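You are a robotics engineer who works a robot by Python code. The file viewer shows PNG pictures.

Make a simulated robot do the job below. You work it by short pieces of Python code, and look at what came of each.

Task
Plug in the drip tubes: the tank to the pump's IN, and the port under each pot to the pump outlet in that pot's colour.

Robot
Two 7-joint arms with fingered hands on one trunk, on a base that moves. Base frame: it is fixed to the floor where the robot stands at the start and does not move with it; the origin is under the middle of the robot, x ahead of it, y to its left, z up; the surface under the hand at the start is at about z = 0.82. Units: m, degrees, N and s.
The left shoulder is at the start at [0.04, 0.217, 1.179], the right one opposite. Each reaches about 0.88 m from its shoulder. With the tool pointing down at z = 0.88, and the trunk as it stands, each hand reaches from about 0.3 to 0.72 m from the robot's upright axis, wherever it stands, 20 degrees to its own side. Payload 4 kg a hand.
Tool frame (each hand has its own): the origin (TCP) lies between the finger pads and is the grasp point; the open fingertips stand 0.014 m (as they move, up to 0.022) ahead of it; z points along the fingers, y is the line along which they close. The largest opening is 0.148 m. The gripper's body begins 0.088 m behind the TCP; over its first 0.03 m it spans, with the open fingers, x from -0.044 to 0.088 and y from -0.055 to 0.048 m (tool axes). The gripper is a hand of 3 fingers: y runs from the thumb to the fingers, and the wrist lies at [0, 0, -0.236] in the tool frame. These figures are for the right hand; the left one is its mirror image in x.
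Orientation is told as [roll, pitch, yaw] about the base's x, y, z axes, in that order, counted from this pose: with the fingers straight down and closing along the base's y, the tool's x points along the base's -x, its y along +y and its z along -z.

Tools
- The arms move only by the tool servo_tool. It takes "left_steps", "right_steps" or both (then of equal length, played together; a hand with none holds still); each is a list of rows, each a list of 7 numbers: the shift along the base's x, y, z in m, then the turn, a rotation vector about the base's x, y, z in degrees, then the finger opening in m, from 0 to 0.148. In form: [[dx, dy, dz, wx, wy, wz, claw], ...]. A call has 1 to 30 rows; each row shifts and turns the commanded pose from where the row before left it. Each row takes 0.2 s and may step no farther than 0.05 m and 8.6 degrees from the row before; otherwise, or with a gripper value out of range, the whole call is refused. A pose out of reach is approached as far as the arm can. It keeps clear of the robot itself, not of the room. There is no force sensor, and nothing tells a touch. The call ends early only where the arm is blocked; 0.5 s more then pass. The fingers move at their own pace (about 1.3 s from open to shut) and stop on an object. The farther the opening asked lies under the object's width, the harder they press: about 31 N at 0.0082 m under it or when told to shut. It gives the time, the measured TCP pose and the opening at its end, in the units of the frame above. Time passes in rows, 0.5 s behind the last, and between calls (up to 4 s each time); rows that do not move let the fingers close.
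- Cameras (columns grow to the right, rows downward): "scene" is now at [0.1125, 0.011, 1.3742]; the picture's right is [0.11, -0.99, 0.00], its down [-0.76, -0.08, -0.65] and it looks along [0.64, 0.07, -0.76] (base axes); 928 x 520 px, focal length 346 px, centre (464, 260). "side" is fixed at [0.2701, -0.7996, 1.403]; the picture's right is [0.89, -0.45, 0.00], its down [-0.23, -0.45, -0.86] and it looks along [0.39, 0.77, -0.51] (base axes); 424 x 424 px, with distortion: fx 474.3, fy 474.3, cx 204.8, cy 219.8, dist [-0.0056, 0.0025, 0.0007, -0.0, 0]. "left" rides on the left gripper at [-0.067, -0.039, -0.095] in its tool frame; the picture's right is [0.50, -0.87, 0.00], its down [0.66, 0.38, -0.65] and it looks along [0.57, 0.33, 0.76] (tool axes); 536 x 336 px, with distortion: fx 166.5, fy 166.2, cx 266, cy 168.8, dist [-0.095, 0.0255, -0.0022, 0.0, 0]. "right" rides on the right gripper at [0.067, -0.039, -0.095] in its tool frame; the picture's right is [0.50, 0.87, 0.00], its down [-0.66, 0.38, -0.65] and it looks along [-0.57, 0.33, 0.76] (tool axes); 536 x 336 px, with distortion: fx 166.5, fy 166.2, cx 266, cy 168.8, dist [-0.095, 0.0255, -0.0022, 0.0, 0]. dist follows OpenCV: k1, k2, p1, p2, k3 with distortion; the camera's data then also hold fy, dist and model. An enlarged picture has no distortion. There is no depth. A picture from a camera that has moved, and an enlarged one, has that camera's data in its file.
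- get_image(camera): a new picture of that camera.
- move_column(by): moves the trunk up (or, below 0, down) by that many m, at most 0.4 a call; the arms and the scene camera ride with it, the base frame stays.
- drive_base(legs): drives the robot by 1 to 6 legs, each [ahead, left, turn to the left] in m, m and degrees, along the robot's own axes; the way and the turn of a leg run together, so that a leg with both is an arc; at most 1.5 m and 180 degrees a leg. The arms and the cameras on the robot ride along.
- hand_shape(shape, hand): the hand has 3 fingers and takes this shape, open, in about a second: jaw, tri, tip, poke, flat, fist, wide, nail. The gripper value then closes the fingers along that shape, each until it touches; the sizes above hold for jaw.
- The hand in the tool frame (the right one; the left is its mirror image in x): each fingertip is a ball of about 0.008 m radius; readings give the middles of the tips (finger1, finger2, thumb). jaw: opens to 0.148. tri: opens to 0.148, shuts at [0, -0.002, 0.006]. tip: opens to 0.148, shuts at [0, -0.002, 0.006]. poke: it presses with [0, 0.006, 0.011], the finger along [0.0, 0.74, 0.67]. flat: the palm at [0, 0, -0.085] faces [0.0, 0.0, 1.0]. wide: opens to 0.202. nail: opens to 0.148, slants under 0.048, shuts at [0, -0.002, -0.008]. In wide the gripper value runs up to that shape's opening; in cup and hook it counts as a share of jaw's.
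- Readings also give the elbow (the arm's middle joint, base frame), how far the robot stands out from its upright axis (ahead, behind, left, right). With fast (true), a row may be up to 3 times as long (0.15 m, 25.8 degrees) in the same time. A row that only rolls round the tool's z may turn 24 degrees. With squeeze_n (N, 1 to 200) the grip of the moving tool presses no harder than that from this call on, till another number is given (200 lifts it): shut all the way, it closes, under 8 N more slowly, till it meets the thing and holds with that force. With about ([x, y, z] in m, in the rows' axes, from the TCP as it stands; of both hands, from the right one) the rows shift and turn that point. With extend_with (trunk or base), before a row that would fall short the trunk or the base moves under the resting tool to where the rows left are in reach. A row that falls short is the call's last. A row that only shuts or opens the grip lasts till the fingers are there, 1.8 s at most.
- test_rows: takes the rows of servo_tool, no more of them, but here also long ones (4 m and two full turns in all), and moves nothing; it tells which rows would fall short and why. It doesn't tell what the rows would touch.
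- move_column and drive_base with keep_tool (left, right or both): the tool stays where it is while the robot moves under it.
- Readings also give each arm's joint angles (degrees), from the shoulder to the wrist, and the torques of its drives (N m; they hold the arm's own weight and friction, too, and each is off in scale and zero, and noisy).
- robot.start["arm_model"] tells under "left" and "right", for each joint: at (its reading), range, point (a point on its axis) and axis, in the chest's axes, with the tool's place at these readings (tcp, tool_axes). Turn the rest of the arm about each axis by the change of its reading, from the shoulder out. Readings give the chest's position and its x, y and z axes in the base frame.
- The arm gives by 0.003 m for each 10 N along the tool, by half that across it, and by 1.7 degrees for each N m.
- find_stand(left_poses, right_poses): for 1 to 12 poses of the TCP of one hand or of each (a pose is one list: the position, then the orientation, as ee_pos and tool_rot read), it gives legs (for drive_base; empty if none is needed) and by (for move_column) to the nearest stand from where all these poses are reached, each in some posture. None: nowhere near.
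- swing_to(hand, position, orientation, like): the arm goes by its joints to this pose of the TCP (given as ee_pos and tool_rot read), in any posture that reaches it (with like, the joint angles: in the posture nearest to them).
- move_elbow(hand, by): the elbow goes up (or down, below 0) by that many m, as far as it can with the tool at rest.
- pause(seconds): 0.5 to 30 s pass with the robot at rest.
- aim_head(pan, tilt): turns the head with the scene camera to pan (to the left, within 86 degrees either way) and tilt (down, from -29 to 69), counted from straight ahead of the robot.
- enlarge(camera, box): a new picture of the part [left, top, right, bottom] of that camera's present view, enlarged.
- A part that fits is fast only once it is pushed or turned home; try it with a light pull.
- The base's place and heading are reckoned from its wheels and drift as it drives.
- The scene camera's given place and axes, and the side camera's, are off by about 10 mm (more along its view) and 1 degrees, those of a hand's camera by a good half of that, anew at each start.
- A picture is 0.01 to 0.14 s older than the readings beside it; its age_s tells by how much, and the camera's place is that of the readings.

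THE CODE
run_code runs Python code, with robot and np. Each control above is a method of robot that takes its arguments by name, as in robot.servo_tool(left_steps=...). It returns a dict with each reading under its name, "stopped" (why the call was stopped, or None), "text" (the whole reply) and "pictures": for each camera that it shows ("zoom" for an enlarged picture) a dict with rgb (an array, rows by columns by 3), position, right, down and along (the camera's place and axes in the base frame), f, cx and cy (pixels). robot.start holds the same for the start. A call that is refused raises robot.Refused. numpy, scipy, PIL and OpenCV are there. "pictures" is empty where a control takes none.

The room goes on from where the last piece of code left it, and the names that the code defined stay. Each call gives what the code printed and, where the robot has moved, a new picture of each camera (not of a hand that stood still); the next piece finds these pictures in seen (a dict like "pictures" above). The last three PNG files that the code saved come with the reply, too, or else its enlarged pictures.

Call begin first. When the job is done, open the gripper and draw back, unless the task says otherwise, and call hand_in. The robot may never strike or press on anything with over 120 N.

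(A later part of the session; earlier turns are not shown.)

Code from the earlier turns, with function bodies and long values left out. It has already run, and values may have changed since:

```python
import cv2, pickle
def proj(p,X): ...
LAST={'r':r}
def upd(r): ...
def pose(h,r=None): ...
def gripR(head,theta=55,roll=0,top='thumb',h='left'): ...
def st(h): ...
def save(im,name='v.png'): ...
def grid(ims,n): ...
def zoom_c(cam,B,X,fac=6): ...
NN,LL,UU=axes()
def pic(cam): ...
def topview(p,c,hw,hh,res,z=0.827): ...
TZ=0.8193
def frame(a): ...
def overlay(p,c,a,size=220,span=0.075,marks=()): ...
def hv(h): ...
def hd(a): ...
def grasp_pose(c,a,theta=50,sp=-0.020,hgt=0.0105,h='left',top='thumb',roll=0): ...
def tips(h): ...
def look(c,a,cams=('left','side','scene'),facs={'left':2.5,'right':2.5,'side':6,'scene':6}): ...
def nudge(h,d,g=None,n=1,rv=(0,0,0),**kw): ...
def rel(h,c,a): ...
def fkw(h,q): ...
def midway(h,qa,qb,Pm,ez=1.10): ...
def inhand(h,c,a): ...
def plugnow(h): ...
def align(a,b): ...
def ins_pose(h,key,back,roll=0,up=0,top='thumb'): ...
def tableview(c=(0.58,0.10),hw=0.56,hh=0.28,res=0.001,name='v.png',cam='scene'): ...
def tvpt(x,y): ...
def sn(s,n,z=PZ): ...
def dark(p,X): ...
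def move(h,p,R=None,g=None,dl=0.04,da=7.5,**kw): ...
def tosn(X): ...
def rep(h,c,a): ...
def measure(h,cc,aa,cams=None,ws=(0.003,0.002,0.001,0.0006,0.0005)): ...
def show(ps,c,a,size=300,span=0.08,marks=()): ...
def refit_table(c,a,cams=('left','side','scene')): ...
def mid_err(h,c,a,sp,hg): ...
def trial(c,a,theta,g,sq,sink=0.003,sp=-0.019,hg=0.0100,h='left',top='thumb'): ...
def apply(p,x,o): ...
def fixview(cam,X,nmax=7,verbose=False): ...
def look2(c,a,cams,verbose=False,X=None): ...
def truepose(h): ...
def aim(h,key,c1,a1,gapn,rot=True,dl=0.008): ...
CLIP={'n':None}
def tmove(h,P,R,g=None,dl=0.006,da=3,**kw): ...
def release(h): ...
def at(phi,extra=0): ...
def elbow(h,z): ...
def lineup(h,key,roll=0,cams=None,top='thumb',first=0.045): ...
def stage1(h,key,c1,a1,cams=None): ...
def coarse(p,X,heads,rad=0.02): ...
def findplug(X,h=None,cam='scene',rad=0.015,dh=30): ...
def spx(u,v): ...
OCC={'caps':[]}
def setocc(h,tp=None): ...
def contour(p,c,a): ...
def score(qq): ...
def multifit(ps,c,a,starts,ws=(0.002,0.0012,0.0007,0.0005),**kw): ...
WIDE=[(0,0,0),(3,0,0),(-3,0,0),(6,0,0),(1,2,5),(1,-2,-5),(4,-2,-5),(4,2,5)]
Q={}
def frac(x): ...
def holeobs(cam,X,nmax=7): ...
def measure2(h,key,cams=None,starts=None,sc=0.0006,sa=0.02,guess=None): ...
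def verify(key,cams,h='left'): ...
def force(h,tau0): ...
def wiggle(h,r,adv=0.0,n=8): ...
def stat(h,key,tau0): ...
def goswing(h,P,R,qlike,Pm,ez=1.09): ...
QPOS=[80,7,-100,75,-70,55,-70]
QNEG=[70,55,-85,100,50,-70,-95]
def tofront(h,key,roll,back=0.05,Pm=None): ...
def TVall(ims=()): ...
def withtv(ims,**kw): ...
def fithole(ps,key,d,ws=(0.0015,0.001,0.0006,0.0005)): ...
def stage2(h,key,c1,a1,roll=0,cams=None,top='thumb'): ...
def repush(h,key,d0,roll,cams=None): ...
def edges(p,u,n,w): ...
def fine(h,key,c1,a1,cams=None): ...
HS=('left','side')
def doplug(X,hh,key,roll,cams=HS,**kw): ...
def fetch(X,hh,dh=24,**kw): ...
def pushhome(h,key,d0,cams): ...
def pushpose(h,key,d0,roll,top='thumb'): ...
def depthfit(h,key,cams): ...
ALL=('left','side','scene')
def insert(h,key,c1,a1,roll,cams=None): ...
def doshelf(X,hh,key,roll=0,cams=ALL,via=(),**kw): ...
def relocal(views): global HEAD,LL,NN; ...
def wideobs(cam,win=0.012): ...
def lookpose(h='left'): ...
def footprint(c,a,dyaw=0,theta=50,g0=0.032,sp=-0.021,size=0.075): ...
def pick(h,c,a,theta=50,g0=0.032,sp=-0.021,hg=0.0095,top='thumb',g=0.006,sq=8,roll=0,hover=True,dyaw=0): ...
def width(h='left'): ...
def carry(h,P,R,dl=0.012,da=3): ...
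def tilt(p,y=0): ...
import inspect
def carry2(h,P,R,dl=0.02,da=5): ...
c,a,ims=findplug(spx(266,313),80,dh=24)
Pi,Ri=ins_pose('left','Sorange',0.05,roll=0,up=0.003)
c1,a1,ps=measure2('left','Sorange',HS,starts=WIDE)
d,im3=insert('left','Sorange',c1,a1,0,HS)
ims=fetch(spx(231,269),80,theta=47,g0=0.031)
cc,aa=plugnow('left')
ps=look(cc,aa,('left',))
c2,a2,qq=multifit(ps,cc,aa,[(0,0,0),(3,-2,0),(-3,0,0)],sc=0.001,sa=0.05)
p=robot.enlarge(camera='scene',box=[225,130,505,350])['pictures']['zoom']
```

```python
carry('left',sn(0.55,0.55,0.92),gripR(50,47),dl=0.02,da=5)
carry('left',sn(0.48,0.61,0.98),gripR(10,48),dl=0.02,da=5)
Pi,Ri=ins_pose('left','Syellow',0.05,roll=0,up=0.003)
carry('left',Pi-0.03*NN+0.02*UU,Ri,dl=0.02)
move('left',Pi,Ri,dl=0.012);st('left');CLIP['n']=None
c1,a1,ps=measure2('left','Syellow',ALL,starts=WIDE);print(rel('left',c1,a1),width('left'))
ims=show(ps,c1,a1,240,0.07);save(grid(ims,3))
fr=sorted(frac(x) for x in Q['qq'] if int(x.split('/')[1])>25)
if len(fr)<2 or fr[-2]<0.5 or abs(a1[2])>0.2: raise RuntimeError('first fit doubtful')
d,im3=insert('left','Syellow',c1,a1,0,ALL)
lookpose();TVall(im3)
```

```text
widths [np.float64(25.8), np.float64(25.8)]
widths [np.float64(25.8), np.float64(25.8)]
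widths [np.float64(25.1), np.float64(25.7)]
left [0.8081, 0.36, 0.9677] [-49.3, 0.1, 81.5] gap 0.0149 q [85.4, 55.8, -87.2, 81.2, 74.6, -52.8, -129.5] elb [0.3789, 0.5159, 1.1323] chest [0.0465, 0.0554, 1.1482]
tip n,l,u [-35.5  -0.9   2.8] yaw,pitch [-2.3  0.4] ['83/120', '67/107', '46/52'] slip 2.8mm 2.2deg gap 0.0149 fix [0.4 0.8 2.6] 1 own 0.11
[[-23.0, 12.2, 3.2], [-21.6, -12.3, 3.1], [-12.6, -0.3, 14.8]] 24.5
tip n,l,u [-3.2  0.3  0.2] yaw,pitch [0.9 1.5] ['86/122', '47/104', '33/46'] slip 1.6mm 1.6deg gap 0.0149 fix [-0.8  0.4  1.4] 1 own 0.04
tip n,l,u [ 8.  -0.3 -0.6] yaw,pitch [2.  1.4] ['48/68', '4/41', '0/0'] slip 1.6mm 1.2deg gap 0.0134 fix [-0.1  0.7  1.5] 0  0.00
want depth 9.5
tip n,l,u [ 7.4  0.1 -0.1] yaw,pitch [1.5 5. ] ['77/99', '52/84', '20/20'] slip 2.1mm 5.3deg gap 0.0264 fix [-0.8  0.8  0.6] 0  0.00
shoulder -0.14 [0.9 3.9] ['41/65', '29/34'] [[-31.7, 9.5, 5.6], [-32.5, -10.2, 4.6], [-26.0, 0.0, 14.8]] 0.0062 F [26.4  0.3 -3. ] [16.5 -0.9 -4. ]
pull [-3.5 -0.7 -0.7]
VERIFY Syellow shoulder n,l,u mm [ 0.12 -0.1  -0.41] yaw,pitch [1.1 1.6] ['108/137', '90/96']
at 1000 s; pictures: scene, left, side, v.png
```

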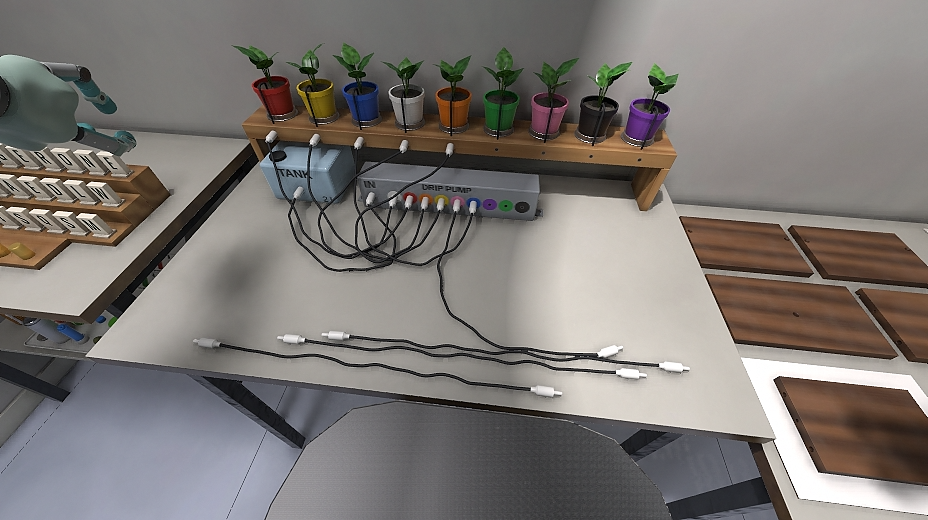

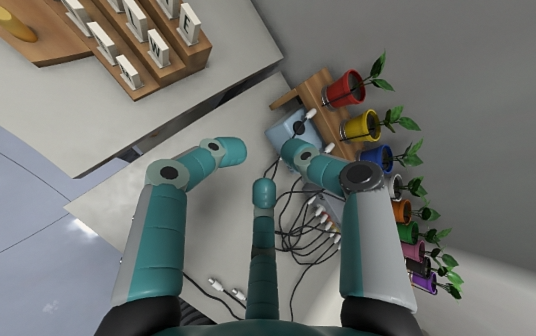

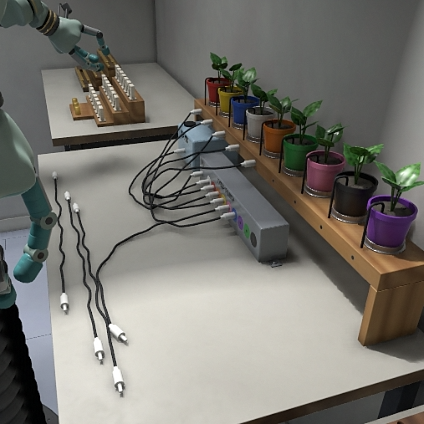

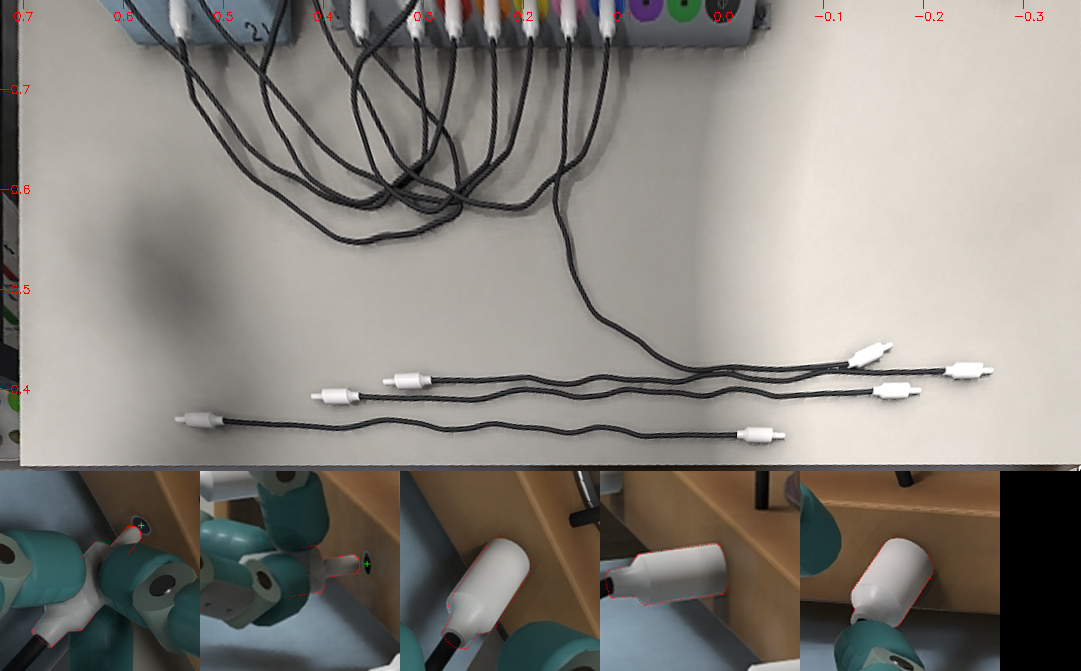

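```python
d,ims=repush('left','Syellow',0.0,0,ALL)
lookpose();save(grid(ims,5))
```

```text
tip n,l,u [13.7  0.7 -0.4] yaw,pitch [2. 1.] ['56/129', '95/106', '84/87'] slip 2.5mm 2.2deg gap 0.0248 fix [-1.2  0.2  1.5] 0  0.00
shoulder 0.22 [0.3 1.2] ['44/58', '26/43'] [[-31.1, 10.8, 1.1], [-31.7, -11.1, 1.5], [-25.2, -1.0, 14.1]] 0.0101 F [16.   1.1 -0.7] [20.8  2.  -2. ]
pull [ 0.5 -0.3  0.1]
VERIFY Syellow shoulder n,l,u mm [ 0.53 -0.03 -0.17] yaw,pitch [0.8 0.1] ['108/137', '89/99']
at 1017 s; pictures: scene, side, v.png
```

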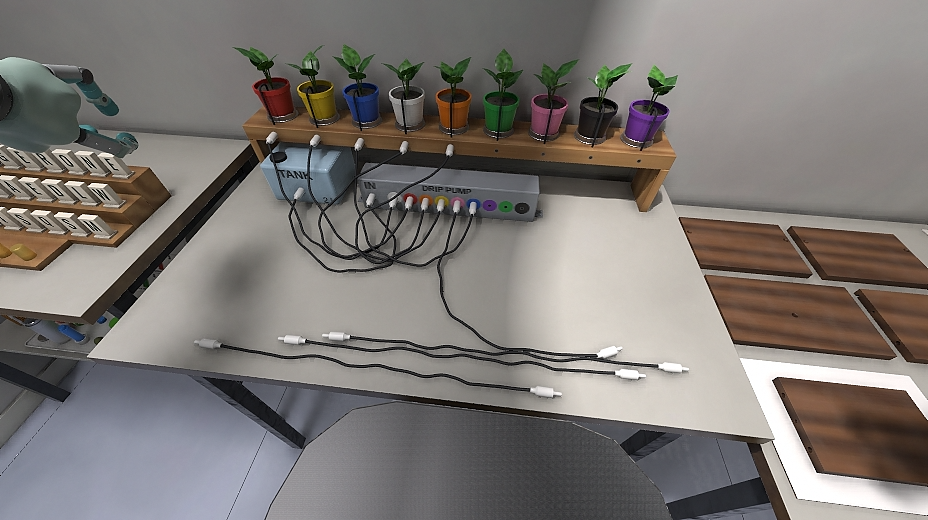

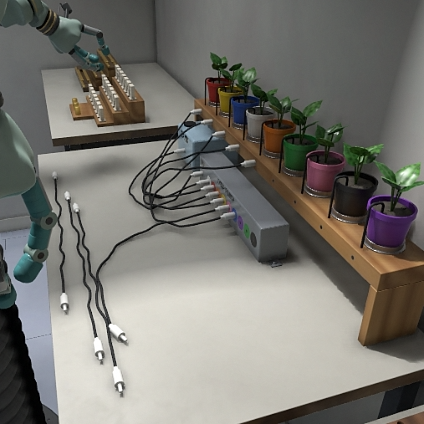

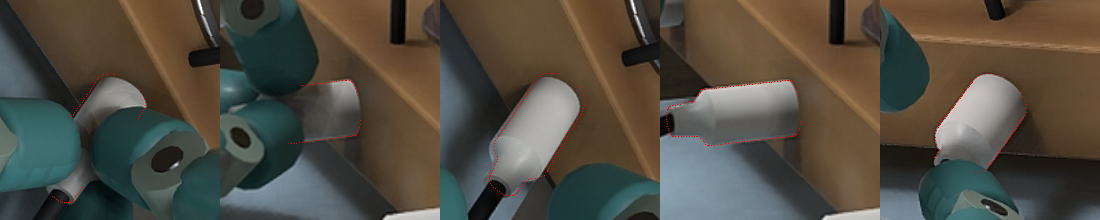

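```python
r=upd(robot.drive_base(legs=[[0,-0.11,0]]));print(r['stopped'],r['text'][:400])
v,ims=wideobs('scene');print(len(v))
relocal([v])
TVall([])
```

```text
None t: 1019.4
left_ee_pos: [0.5985, 0.4157, 1.1203]
left_tool_rot: [-49.8, -14.7, 89.9]
left_finger_gap: 0.0301
left_shape: tip
left_fingertips: [[-0.02, 0.0112, 0.006], [0.0191, 0.011, 0.0061], [0.0003, -0.0225, 0.0068]]
left_joint angles: [94.9, 87.3, -71.8, 114.7, 88.7, -89.7, -125.2]
left_joint torques: [7.46, -2.61, 5.92, -1.93, -0.51, -0.04, -0.11]
left_elbow: [0.1946, 0.5109, 1.167]
right_ee_po
3
shift mm [0.4268 2.108 ] deg 0.026126298438139947 n 7 res max 0.0872178232430576
at 1019 s; pictures: scene, right, left, side, v.png
```

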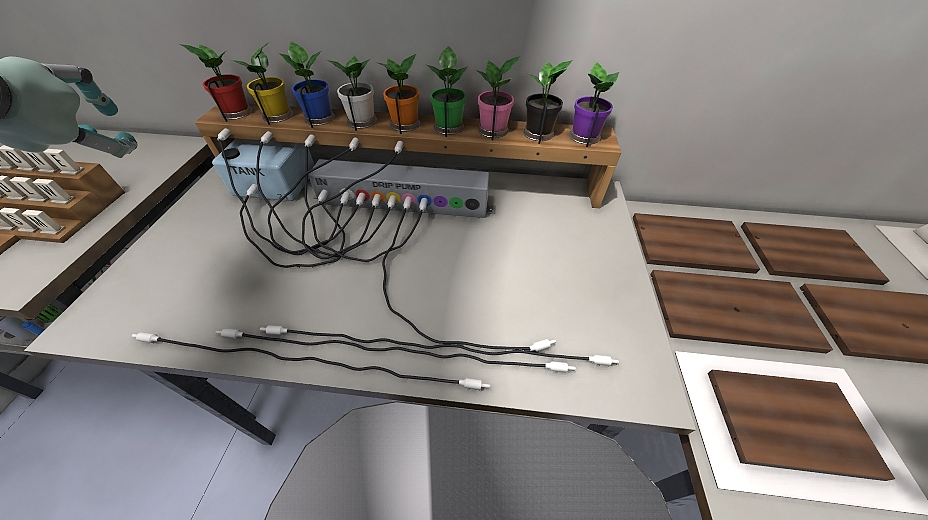

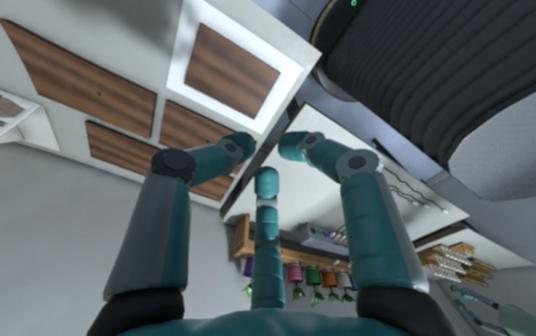

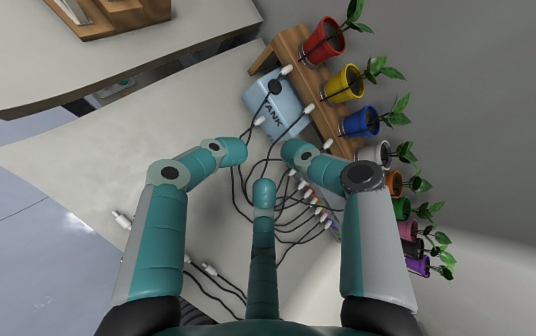

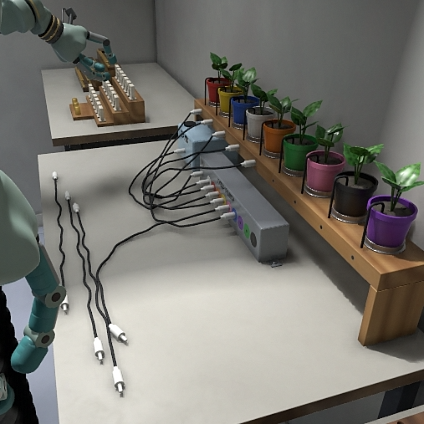

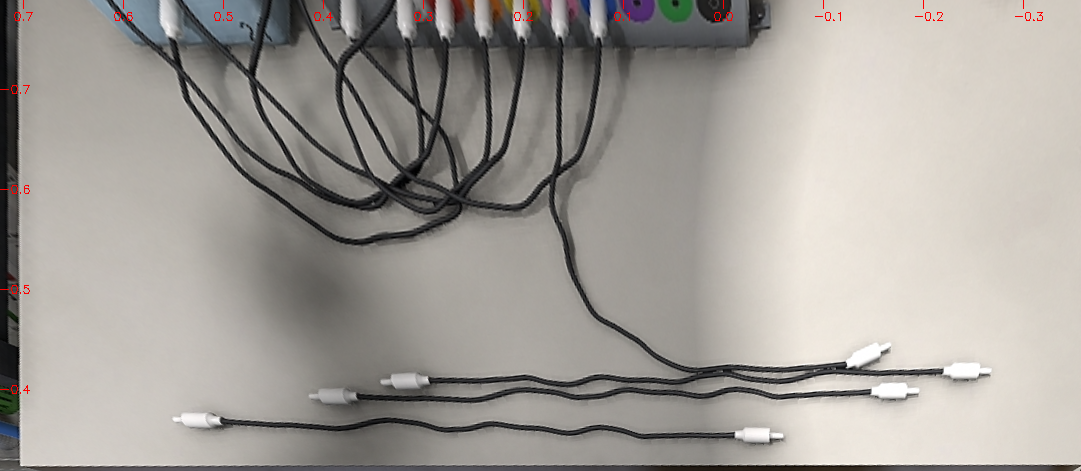

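```python
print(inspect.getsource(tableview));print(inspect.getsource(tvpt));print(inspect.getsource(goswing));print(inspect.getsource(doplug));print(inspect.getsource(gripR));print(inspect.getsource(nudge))
print(QPOS,QNEG)
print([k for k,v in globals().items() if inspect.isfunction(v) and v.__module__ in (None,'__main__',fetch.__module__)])
p=robot.enlarge(camera='scene',box=[375,280,625,395])['pictures']['zoom']
save(p['rgb'],'a.png')
```

```text
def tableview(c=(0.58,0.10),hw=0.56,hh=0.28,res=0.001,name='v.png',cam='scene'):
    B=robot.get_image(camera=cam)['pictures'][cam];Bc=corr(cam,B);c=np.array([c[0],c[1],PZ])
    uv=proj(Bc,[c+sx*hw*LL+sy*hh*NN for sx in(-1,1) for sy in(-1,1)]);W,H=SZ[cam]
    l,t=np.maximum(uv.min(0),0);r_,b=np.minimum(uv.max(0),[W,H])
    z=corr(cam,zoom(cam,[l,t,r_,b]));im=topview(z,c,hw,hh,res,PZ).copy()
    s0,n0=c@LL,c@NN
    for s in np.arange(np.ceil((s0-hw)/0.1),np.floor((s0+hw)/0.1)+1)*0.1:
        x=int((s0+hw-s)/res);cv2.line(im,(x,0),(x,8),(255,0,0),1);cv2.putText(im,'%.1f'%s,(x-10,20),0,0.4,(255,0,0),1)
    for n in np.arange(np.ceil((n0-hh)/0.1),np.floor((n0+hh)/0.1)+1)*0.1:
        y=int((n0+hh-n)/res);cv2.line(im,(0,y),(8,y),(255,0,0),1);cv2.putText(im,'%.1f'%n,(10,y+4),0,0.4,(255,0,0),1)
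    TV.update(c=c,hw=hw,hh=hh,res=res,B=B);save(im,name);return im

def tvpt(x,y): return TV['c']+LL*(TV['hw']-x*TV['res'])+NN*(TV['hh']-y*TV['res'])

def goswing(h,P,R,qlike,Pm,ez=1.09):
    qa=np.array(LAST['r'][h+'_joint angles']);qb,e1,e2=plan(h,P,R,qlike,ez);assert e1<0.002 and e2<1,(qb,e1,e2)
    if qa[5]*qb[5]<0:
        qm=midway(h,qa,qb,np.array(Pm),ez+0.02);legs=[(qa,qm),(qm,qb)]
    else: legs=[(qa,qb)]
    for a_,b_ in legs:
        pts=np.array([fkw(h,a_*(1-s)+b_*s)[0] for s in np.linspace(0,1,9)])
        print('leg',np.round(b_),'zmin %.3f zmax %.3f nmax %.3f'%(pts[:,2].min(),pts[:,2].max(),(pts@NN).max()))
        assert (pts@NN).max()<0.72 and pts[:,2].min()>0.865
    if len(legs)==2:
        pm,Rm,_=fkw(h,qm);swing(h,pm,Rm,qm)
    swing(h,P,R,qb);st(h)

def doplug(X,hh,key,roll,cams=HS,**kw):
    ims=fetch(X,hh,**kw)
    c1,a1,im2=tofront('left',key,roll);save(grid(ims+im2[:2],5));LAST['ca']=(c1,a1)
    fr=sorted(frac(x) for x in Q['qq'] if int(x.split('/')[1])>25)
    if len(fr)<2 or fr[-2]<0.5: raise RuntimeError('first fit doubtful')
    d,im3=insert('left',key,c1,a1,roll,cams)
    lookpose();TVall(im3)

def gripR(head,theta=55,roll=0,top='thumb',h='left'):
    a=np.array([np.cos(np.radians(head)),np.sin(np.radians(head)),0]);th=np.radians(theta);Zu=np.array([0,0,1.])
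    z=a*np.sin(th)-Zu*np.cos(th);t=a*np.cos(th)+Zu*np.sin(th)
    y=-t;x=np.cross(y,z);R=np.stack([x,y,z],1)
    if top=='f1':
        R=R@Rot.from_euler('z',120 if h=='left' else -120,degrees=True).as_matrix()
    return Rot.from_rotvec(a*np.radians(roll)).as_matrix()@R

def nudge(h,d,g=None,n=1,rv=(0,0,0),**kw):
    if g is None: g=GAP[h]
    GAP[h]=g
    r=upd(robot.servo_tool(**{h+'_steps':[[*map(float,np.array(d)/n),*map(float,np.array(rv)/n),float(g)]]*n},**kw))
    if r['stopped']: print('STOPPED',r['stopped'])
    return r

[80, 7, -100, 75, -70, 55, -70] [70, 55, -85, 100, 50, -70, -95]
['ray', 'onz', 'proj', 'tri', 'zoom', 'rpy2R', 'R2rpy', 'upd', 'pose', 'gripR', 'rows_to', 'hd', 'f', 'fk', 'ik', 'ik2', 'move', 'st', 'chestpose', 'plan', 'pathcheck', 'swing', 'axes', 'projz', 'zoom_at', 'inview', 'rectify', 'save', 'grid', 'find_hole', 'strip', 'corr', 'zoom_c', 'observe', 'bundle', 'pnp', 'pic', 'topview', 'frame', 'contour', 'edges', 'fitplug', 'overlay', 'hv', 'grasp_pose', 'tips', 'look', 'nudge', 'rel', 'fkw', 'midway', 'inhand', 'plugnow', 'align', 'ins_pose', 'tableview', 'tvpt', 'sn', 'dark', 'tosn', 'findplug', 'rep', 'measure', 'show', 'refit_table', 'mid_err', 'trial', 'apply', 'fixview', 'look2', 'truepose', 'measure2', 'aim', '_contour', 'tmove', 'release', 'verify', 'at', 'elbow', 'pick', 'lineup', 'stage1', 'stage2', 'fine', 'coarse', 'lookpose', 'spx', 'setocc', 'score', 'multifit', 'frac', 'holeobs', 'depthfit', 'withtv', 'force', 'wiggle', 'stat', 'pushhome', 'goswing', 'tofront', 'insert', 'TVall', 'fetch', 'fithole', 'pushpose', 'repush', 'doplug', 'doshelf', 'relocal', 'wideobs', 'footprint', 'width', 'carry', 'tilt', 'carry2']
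at 1019 s; pictures: a.png
```

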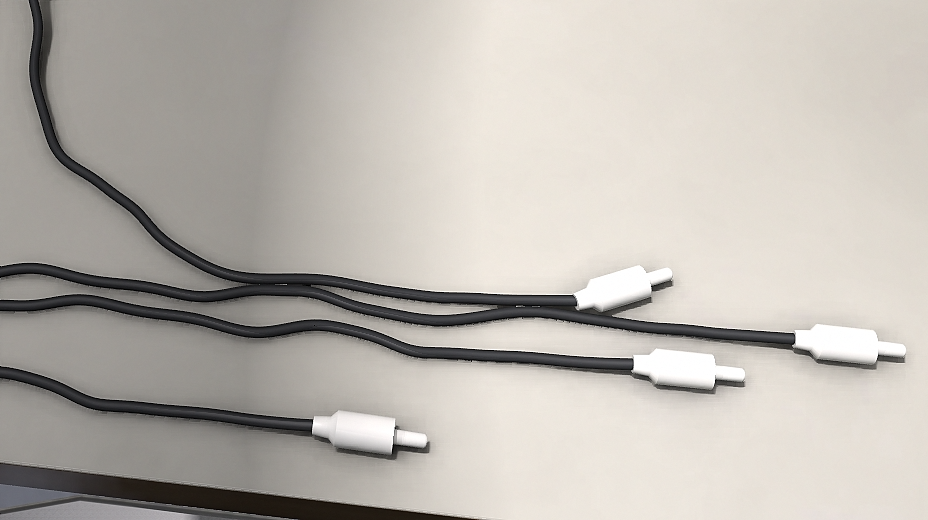

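```python
def tubeat(X,rad=0.012,z=None):
    z=TZ+0.003 if z is None else z;X=np.array([X[0],X[1],z]);B=robot.get_image(camera='scene')['pictures']['scene']
    B,x,o,ks=fixview('scene',X,nmax=8);p=apply(zoom_c('scene',B,X,6),x,o);res=0.0004;sz=0.06
    im=topview(p,X,sz,sz,res,z).copy();g=im.mean(2);yy,xx=np.nonzero(g<75);P=X+np.outer(sz-xx*res,LL)+np.outer(sz-yy*res,NN)
    c=P[np.argmin(np.linalg.norm(P-X,axis=1))]
    for i in range(3):
        m=np.linalg.norm(P-c,axis=1)<rad;c=P[m].mean(0)
    d=np.linalg.svd(P[m]-c)[2][0]
    cv2.circle(im,(int((sz-(c-X)@LL)/res),int((sz-(c-X)@NN)/res)),3,(255,0,0),-1)
    return c,d,im
ct,dt,im=tubeat(sn(0.088,0.455,TZ))
hh=hd(np.cross(UU,dt));hh=hh if abs(hh)<90 else hh-180*np.sign(hh)
print(tosn(ct),hh)
R=gripR(hh,0);g0=0.022;Rr=0.008+g0/2
Pt=ct-R@np.array([0,-Rr/4+0.001,0]);Pt[2]=TZ+0.0145
move('left',sn(0.25,0.52,1.02),gripR(hh*0.5,25),g0)
move('left',Pt+[0,0,0.03],R,g0);st('left')
B=robot.get_image(camera='left')['pictures']['left'];z=zoom_c('left',B,ct,2.5);uv=proj(z,[ct,ct+0.015*dt,ct-0.015*dt]);im2=z['rgb'].copy()
for u in uv: cv2.circle(im2,(int(u[0]),int(u[1])),2,(255,0,0),-1)
save(grid([im,im2],2))
```

```text
[0.0898 0.4529 0.8223] -41.760718153866655
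left [0.4593, 0.0257, 0.8625] [0.0, -0.3, 48.2] gap 0.0217 q [85.6, 36.4, -93.4, 119.5, 116.7, -104.9, -97.2] elb [0.4316, 0.3027, 1.1215] chest [0.0302, -0.0538, 1.1448]
at 1023 s; pictures: scene, left, side, v.png
```

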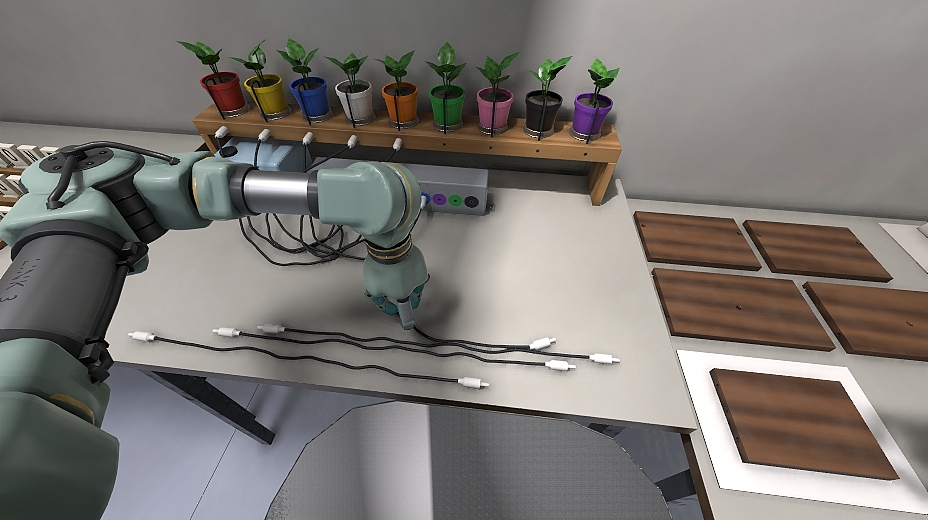

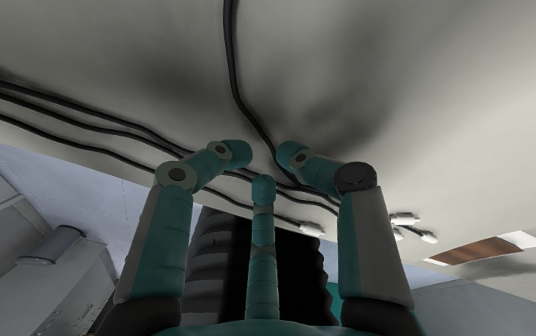

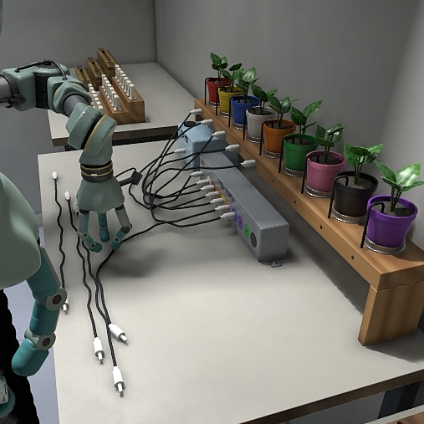

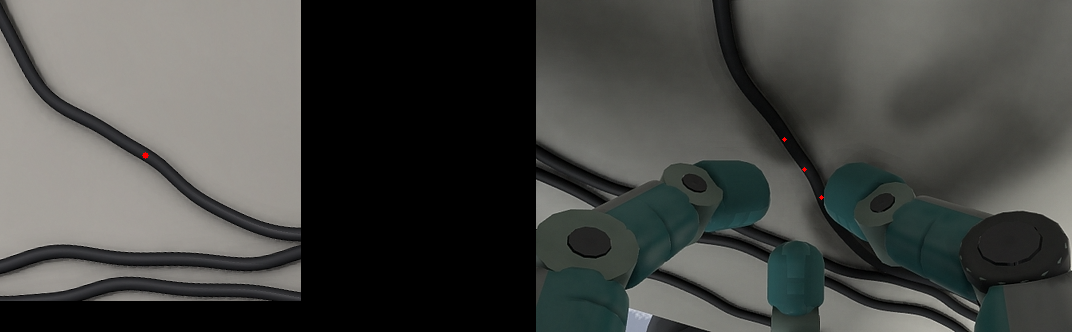

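```python
move('left',Pt+[0,0,0.006],R,g0,dl=0.01);tau0=np.array(LAST['r']['left_joint torques'])
p,_=pose('left');nudge('left',Pt-p,n=3);print(force('left',tau0),np.round(np.array(tips('left'))[:,2]-TZ,4))
nudge('left',[0,0,0],g=0.0,squeeze_n=5);nudge('left',[0,0,0],n=2);print(LAST['r']['left_finger_gap'],LAST['r']['left_fingertips'])
nudge('left',[0,0,0.03],n=5);nudge('left',0.02*NN+[0,0,0.03],n=3);print(LAST['r']['left_finger_gap'],LAST['r']['left_fingertips'])
p=robot.enlarge(camera='side',box=[40,190,200,350])['pictures']['zoom']
save(p['rgb'],'b.png')
```

```text
[-0.2 -0.9 -2.8] [0.0095 0.0104 0.0095]
0.0003 [[-0.0056, 0.0037, 0.0079], [0.0046, 0.0034, 0.0079], [0.0007, -0.0063, 0.0082]]
0.0003 [[-0.0048, 0.0043, 0.0073], [0.0046, 0.0034, 0.0079], [-0.0001, -0.0046, 0.0084]]
at 1031 s; pictures: scene, left, side, b.png
```

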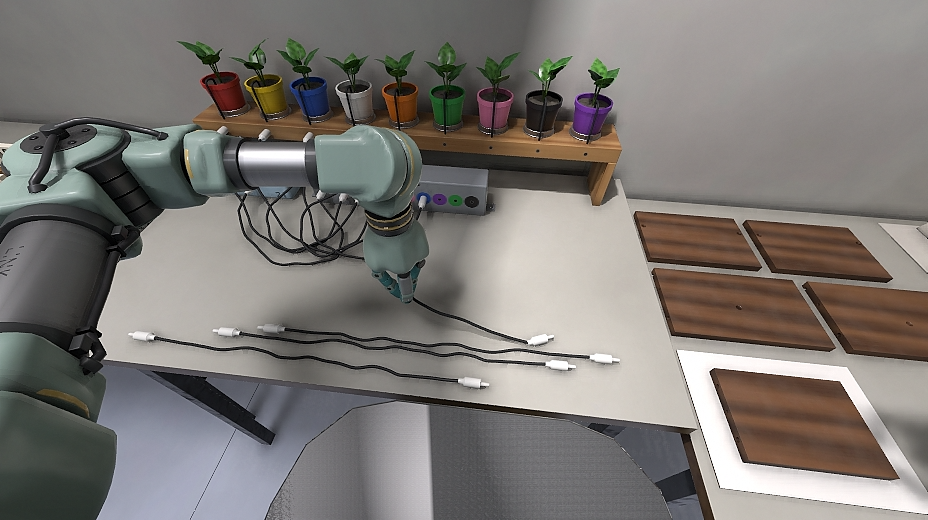

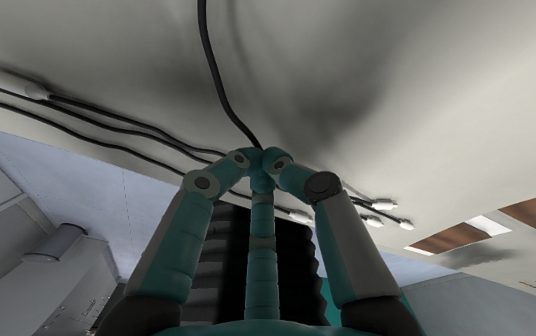

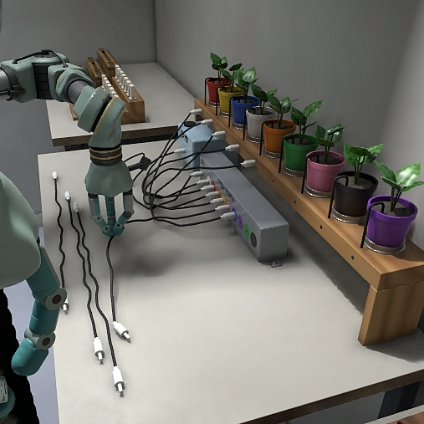

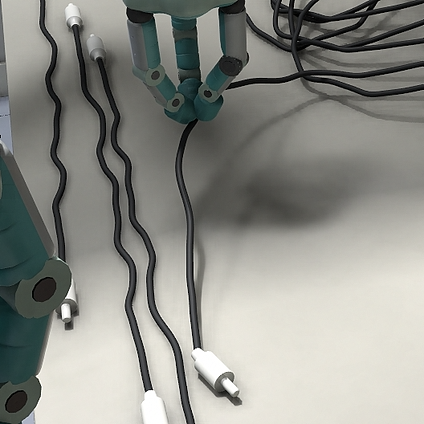

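```python
move('left',sn(0.09,0.58,0.90),R,dl=0.012)
move('left',sn(0.14,0.575,0.89),R,dl=0.01)
move('left',sn(0.20,0.535,0.85),R,dl=0.01)
print(LAST['r']['left_finger_gap'],LAST['r']['left_fingertips'])
nudge('left',[0,0,0],g=0.025,squeeze_n=8);nudge('left',[0,0,0.08],n=3)
lookpose();TVall([])
```

```text
0.0003 [[-0.0047, 0.0042, 0.0069], [0.0046, 0.0034, 0.0079], [-0.0001, -0.0046, 0.0084]]
at 1044 s; pictures: scene, left, side, v.png
```

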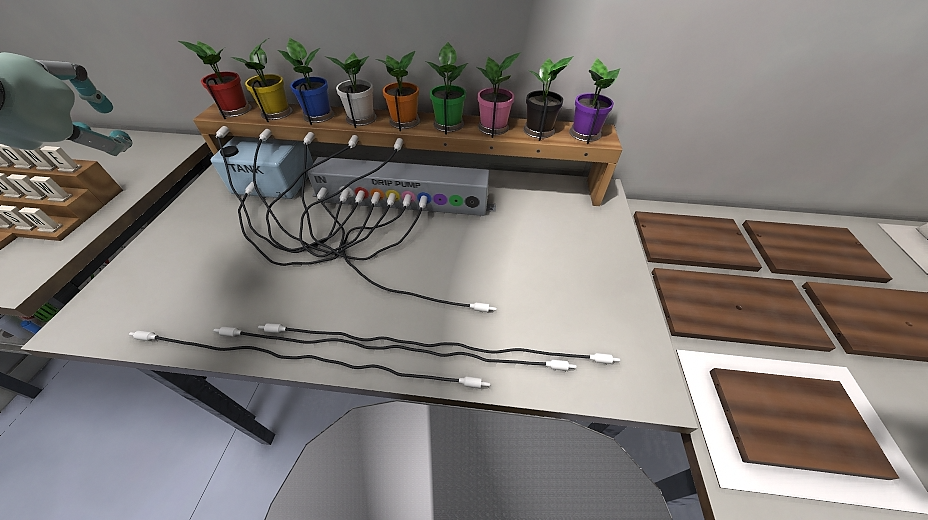

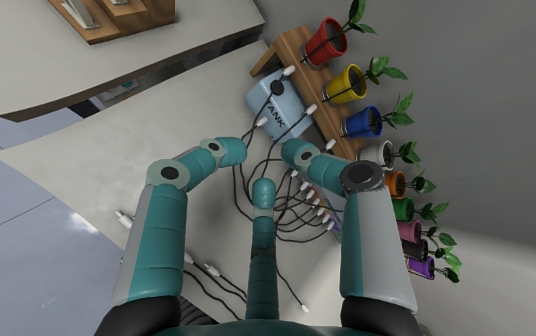

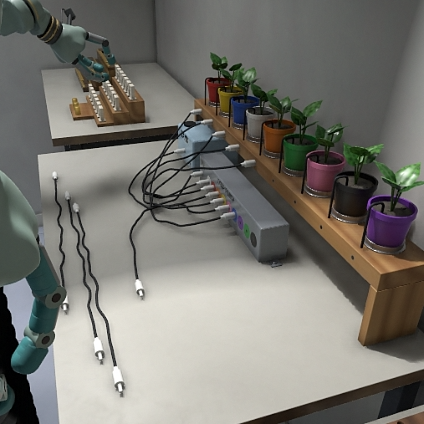

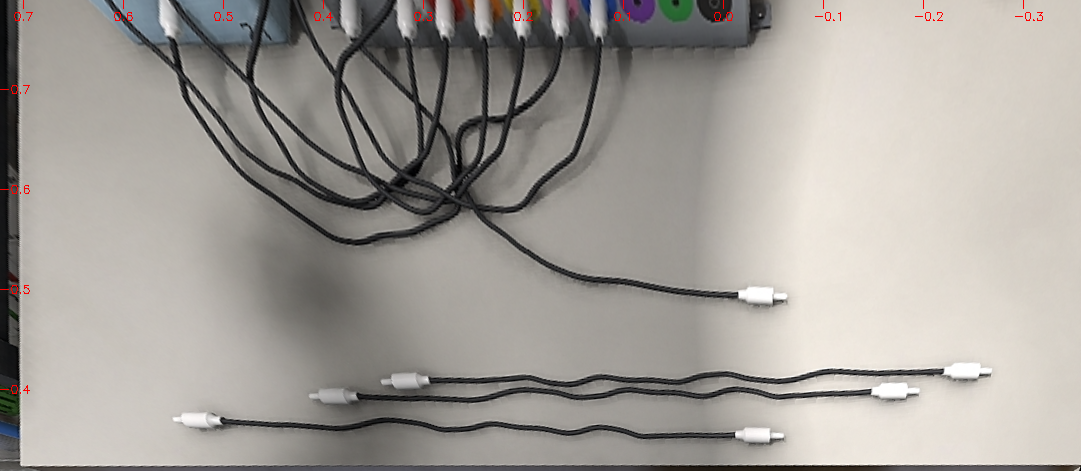

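```python
ims=fetch(spx(483,307),-100,theta=48,g0=0.031)
p,R=pose('left');nudge('left',[0,0,0.905-p[2]],n=2)
goswing('left',sn(0.25,0.55,0.96),gripR(0,48),QNEG,sn(0.10,0.56,0.95))
print(width('left'))
carry('left',sn(0.42,0.51,0.92),gripR(55,48),dl=0.02,da=5)
carry('left',sn(0.50,0.495,0.86),gripR(80,48),dl=0.015,da=5)
move('left',sn(0.52,0.495,TZ+0.021),gripR(80,48),dl=0.008)
print(np.round(np.array(tips('left'))[:,2]-TZ,4))
nudge('left',[0,0,0.002],g=0.028);nudge('left',[0,0,0],n=2);nudge('left',[0,0,0.06],n=3)
lookpose();TVall(ims)
```

```text
found [-0.0489  0.493   0.8268] head -100.5 ['192/236']
leg [ 70.  76. -86. 114. -20.   6. -85.] zmin 1.000 zmax 1.132 nmax 0.643
leg [ 78.  42. -83. 108. -86.  56. -52.] zmin 0.941 zmax 1.002 nmax 0.580
left [0.4839, -0.1019, 0.9399] [-49.9, 0.2, -10.5] gap 0.0298 q [78.1, 42.0, -83.2, 109.2, -87.0, 56.0, -50.6] elb [0.4121, 0.3358, 1.0932] chest [0.0314, -0.0532, 1.1469]
down [[-20.4, 20.5, 3.1], [-21.1, -19.3, 1.6], [1.7, -0.2, 27.5]] [-0.   0.7 -0.9]
shut [[-17.5, 13.7, 2.9], [-16.8, -12.2, 3.5], [-8.9, -0.9, 15.1]] 0.0145 [-0.3  1.3  1.2]
held ['87/128', '58/94'] [-0.9 -6.8 19.4] [[-19.2, 12.5, -0.2], [-18.3, -11.9, 0.3], [-11.0, -0.2, 12.1]] 0.0141 width 24.4
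leg [  80.   64. -104.  118.  -35.   -6.  -66.] zmin 0.910 zmax 0.953 nmax 0.560
leg [  70.   62.  -72.  135.   70. -105.  -69.] zmin 0.950 zmax 1.012 nmax 0.624
left [0.5804, 0.1669, 0.9591] [-47.9, 0.0, 90.2] gap 0.0139 q [71.3, 62.0, -72.8, 136.2, 70.7, -106.2, -67.3] elb [0.3292, 0.4343, 1.0892] chest [0.0308, -0.0524, 1.145]
25.3
widths [np.float64(25.3), np.float64(25.5), np.float64(25.5)]
widths [np.float64(25.5), np.float64(25.5)]
[0.0127 0.0137 0.0257]
at 1085 s; pictures: scene, side, v.png
```

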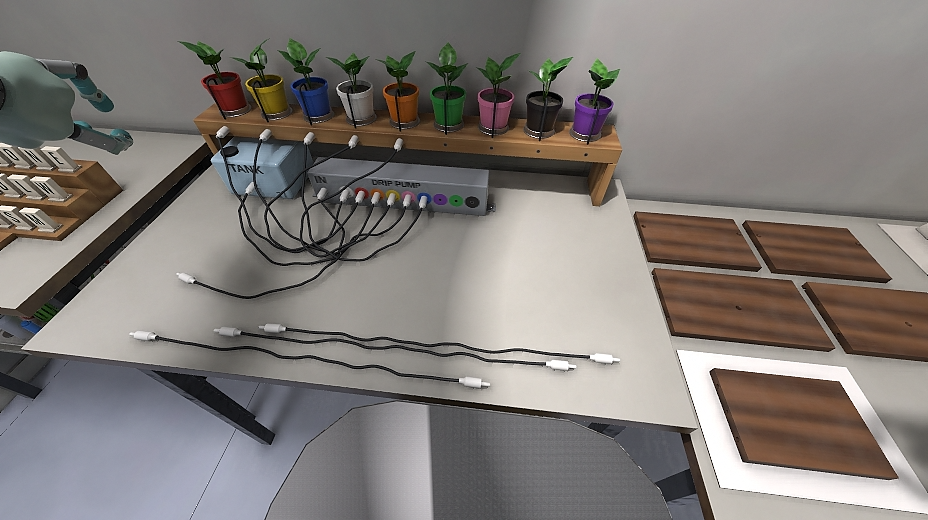

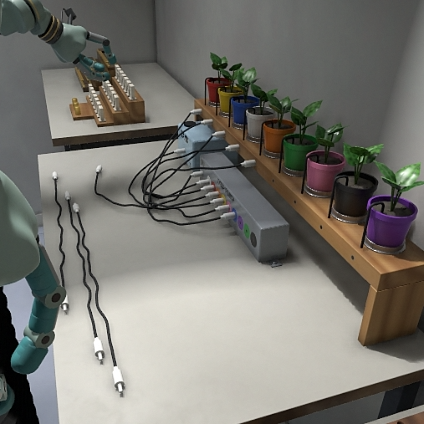

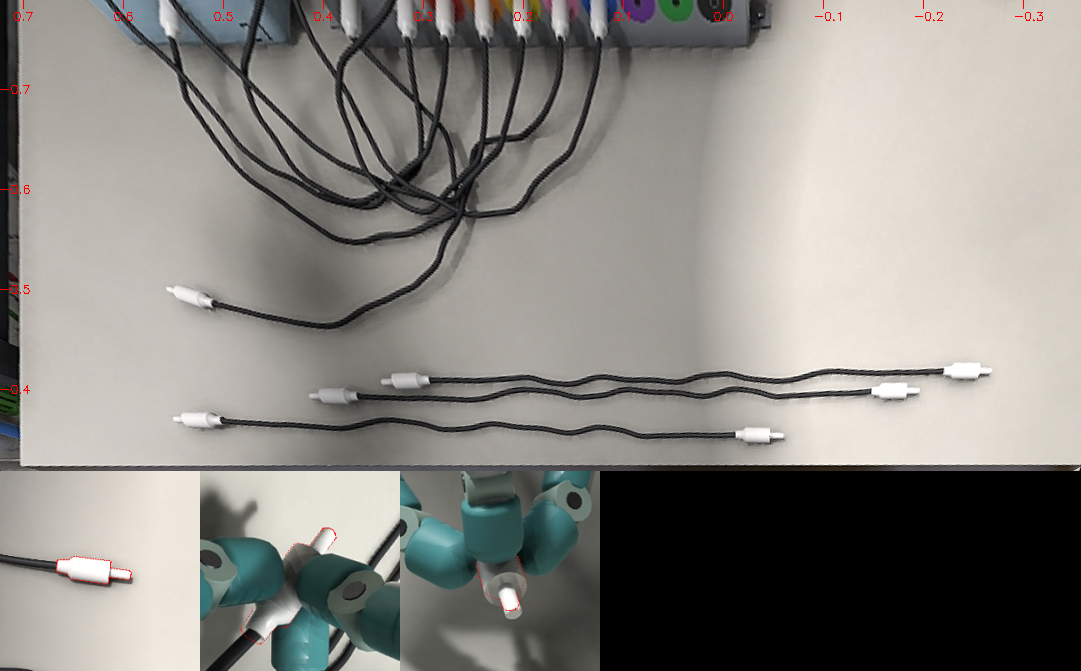

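```python
OCC['caps']=[]
c,a,ims=findplug(spx(604,358),-98,dh=18)
c9,a9,ims9=findplug(spx(560,365),-98,dh=18)
c10,a10,ims10=findplug(spx(474,382),-98,dh=18)
save(grid([footprint(c,a,0,46,0.030),footprint(c9,a9,0,46,0.030),footprint(c10,a10,0,46,0.030)],3))
```

```text
found [-0.2535  0.4185  0.8268] head -98.4 ['146/184']
found [-0.1815  0.3986  0.8268] head -97.7 ['151/195']
found [-0.0461  0.3539  0.8268] head -99.8 ['170/227']
at 1085 s; pictures: v.png
```

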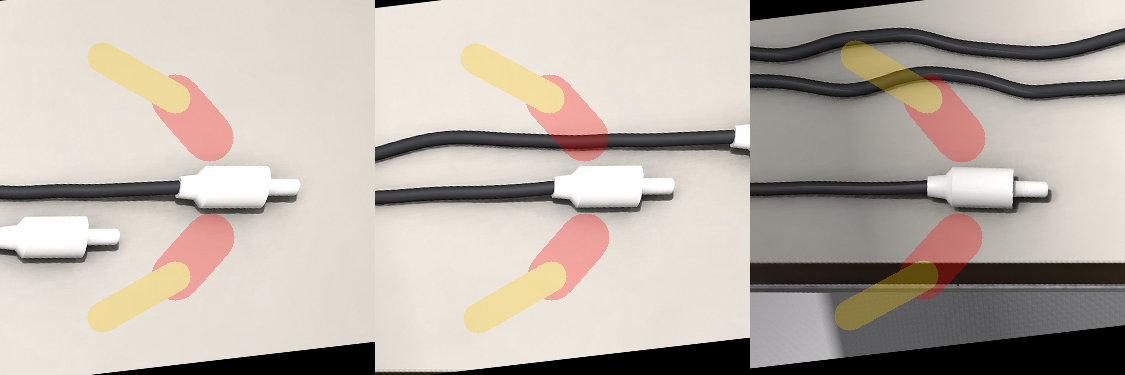

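```python
st('right')
doplug(c,-98,'Ppurple',18,theta=49,g0=0.031)
```

```text
right [0.2453, -0.5329, 1.1456] [0.0, 0.2, -8.3] gap 0.0193 q [168.6, 78.1, -130.3, 113.7, -135.3, 164.1, 53.3] elb [0.0213, -0.6253, 1.2368] chest [0.0294, -0.0508, 1.1448]
found [-0.2534  0.4185  0.8268] head -98.4 ['160/189']
leg [ 79.  65. -94. 114. -47.   6. -56.] zmin 1.000 zmax 1.161 nmax 0.663
leg [  81.   13.  -90.  112. -121.   49.   -0.] zmin 0.941 zmax 1.000 nmax 0.580
left [0.38, -0.2927, 0.9405] [-49.9, 0.3, -8.6] gap 0.0305 q [80.9, 13.4, -89.3, 113.0, -121.8, 50.0, 0.1] elb [0.459, 0.1575, 1.0865] chest [0.0306, -0.0536, 1.1441]
down [[-20.3, 20.6, 2.4], [-20.8, -20.2, 1.2], [2.5, 0.7, 29.1]] [-0.2 -2.1 -1.8]
shut [[-17.3, 14.0, 1.9], [-17.0, -12.6, 1.2], [-10.3, 1.3, 13.8]] 0.0151 [-0.2  0.3  0.6]
held ['83/129', '101/106'] [-1.1 -5.3 22.5] [[-20.1, 11.8, 1.8], [-20.8, -13.6, 1.8], [-13.2, -0.2, 14.8]] 0.014 width 25.4
leg [  85.   36. -108.  103.  -68.   -6.  -27.] zmin 0.906 zmax 0.950 nmax 0.600
leg [  81.   26.  -96.  110.   64. -114.  -64.] zmin 0.913 zmax 1.031 nmax 0.706
left [0.6515, -0.0197, 0.9129] [-51.2, -18.1, 81.7] gap 0.0143 q [80.4, 25.8, -96.7, 110.4, 63.2, -114.5, -63.4] elb [0.449, 0.2395, 1.0927] chest [0.0301, -0.054, 1.1548]
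left [0.6798, -0.0247, 0.8738] [-51.2, -18.1, 81.7] gap 0.0155 q [77.2, 24.0, -98.3, 101.2, 54.8, -104.4, -69.2] elb [0.4505, 0.2283, 1.0744] chest [0.0303, -0.0541, 1.1548]
tip n,l,u [-36.3   1.1   3.4] yaw,pitch [ 2.2 -1.2] ['97/120', '105/135', '0/0'] slip 2.6mm 2.3deg gap 0.0155 fix [-1.4  1.   0.4] 5 own 0.09
[[-21.1, 10.6, 6.7], [-20.9, -13.4, -0.6], [-14.2, -6.0, 14.2]]
tip n,l,u [-3.2 -0.6 -0.2] yaw,pitch [-0.3  0.4] ['88/119', '79/139'] slip 1.4mm 0.4deg gap 0.0143 fix [-1.7  0.7  0.4] 5 own 0.10
tip n,l,u [ 9.3 -0.2  0.2] yaw,pitch [-0.6 -0.1] ['43/64', '37/79'] slip 2.2mm 0.6deg gap 0.0147 fix [-0.1 -1.2  0.3] 4  0.09
want depth 9.5
tip n,l,u [ 9.3 -0.1  0.3] yaw,pitch [-0.6  1.6] ['75/96', '59/104'] slip 0.8mm 1.6deg gap 0.0241 fix [-0.6  0.3  0.4] 5  0.09
shoulder 0.17 [-0.7  2.4] ['42/54', '41/65'] [[-32.3, 10.0, 5.3], [-31.7, -9.6, -1.3], [-24.5, -4.5, 14.0]] 0.0072 F [14.1 -1.2 -3.1] [13.2  0.  -2.8]
pull [ 0.   1.2 -1.1]
VERIFY Ppurple shoulder n,l,u mm [ 0.51  0.   -0.07] yaw,pitch [-0.5  0.9] ['110/127', '101/132']
at 1139 s; pictures: scene, side, v.png
```

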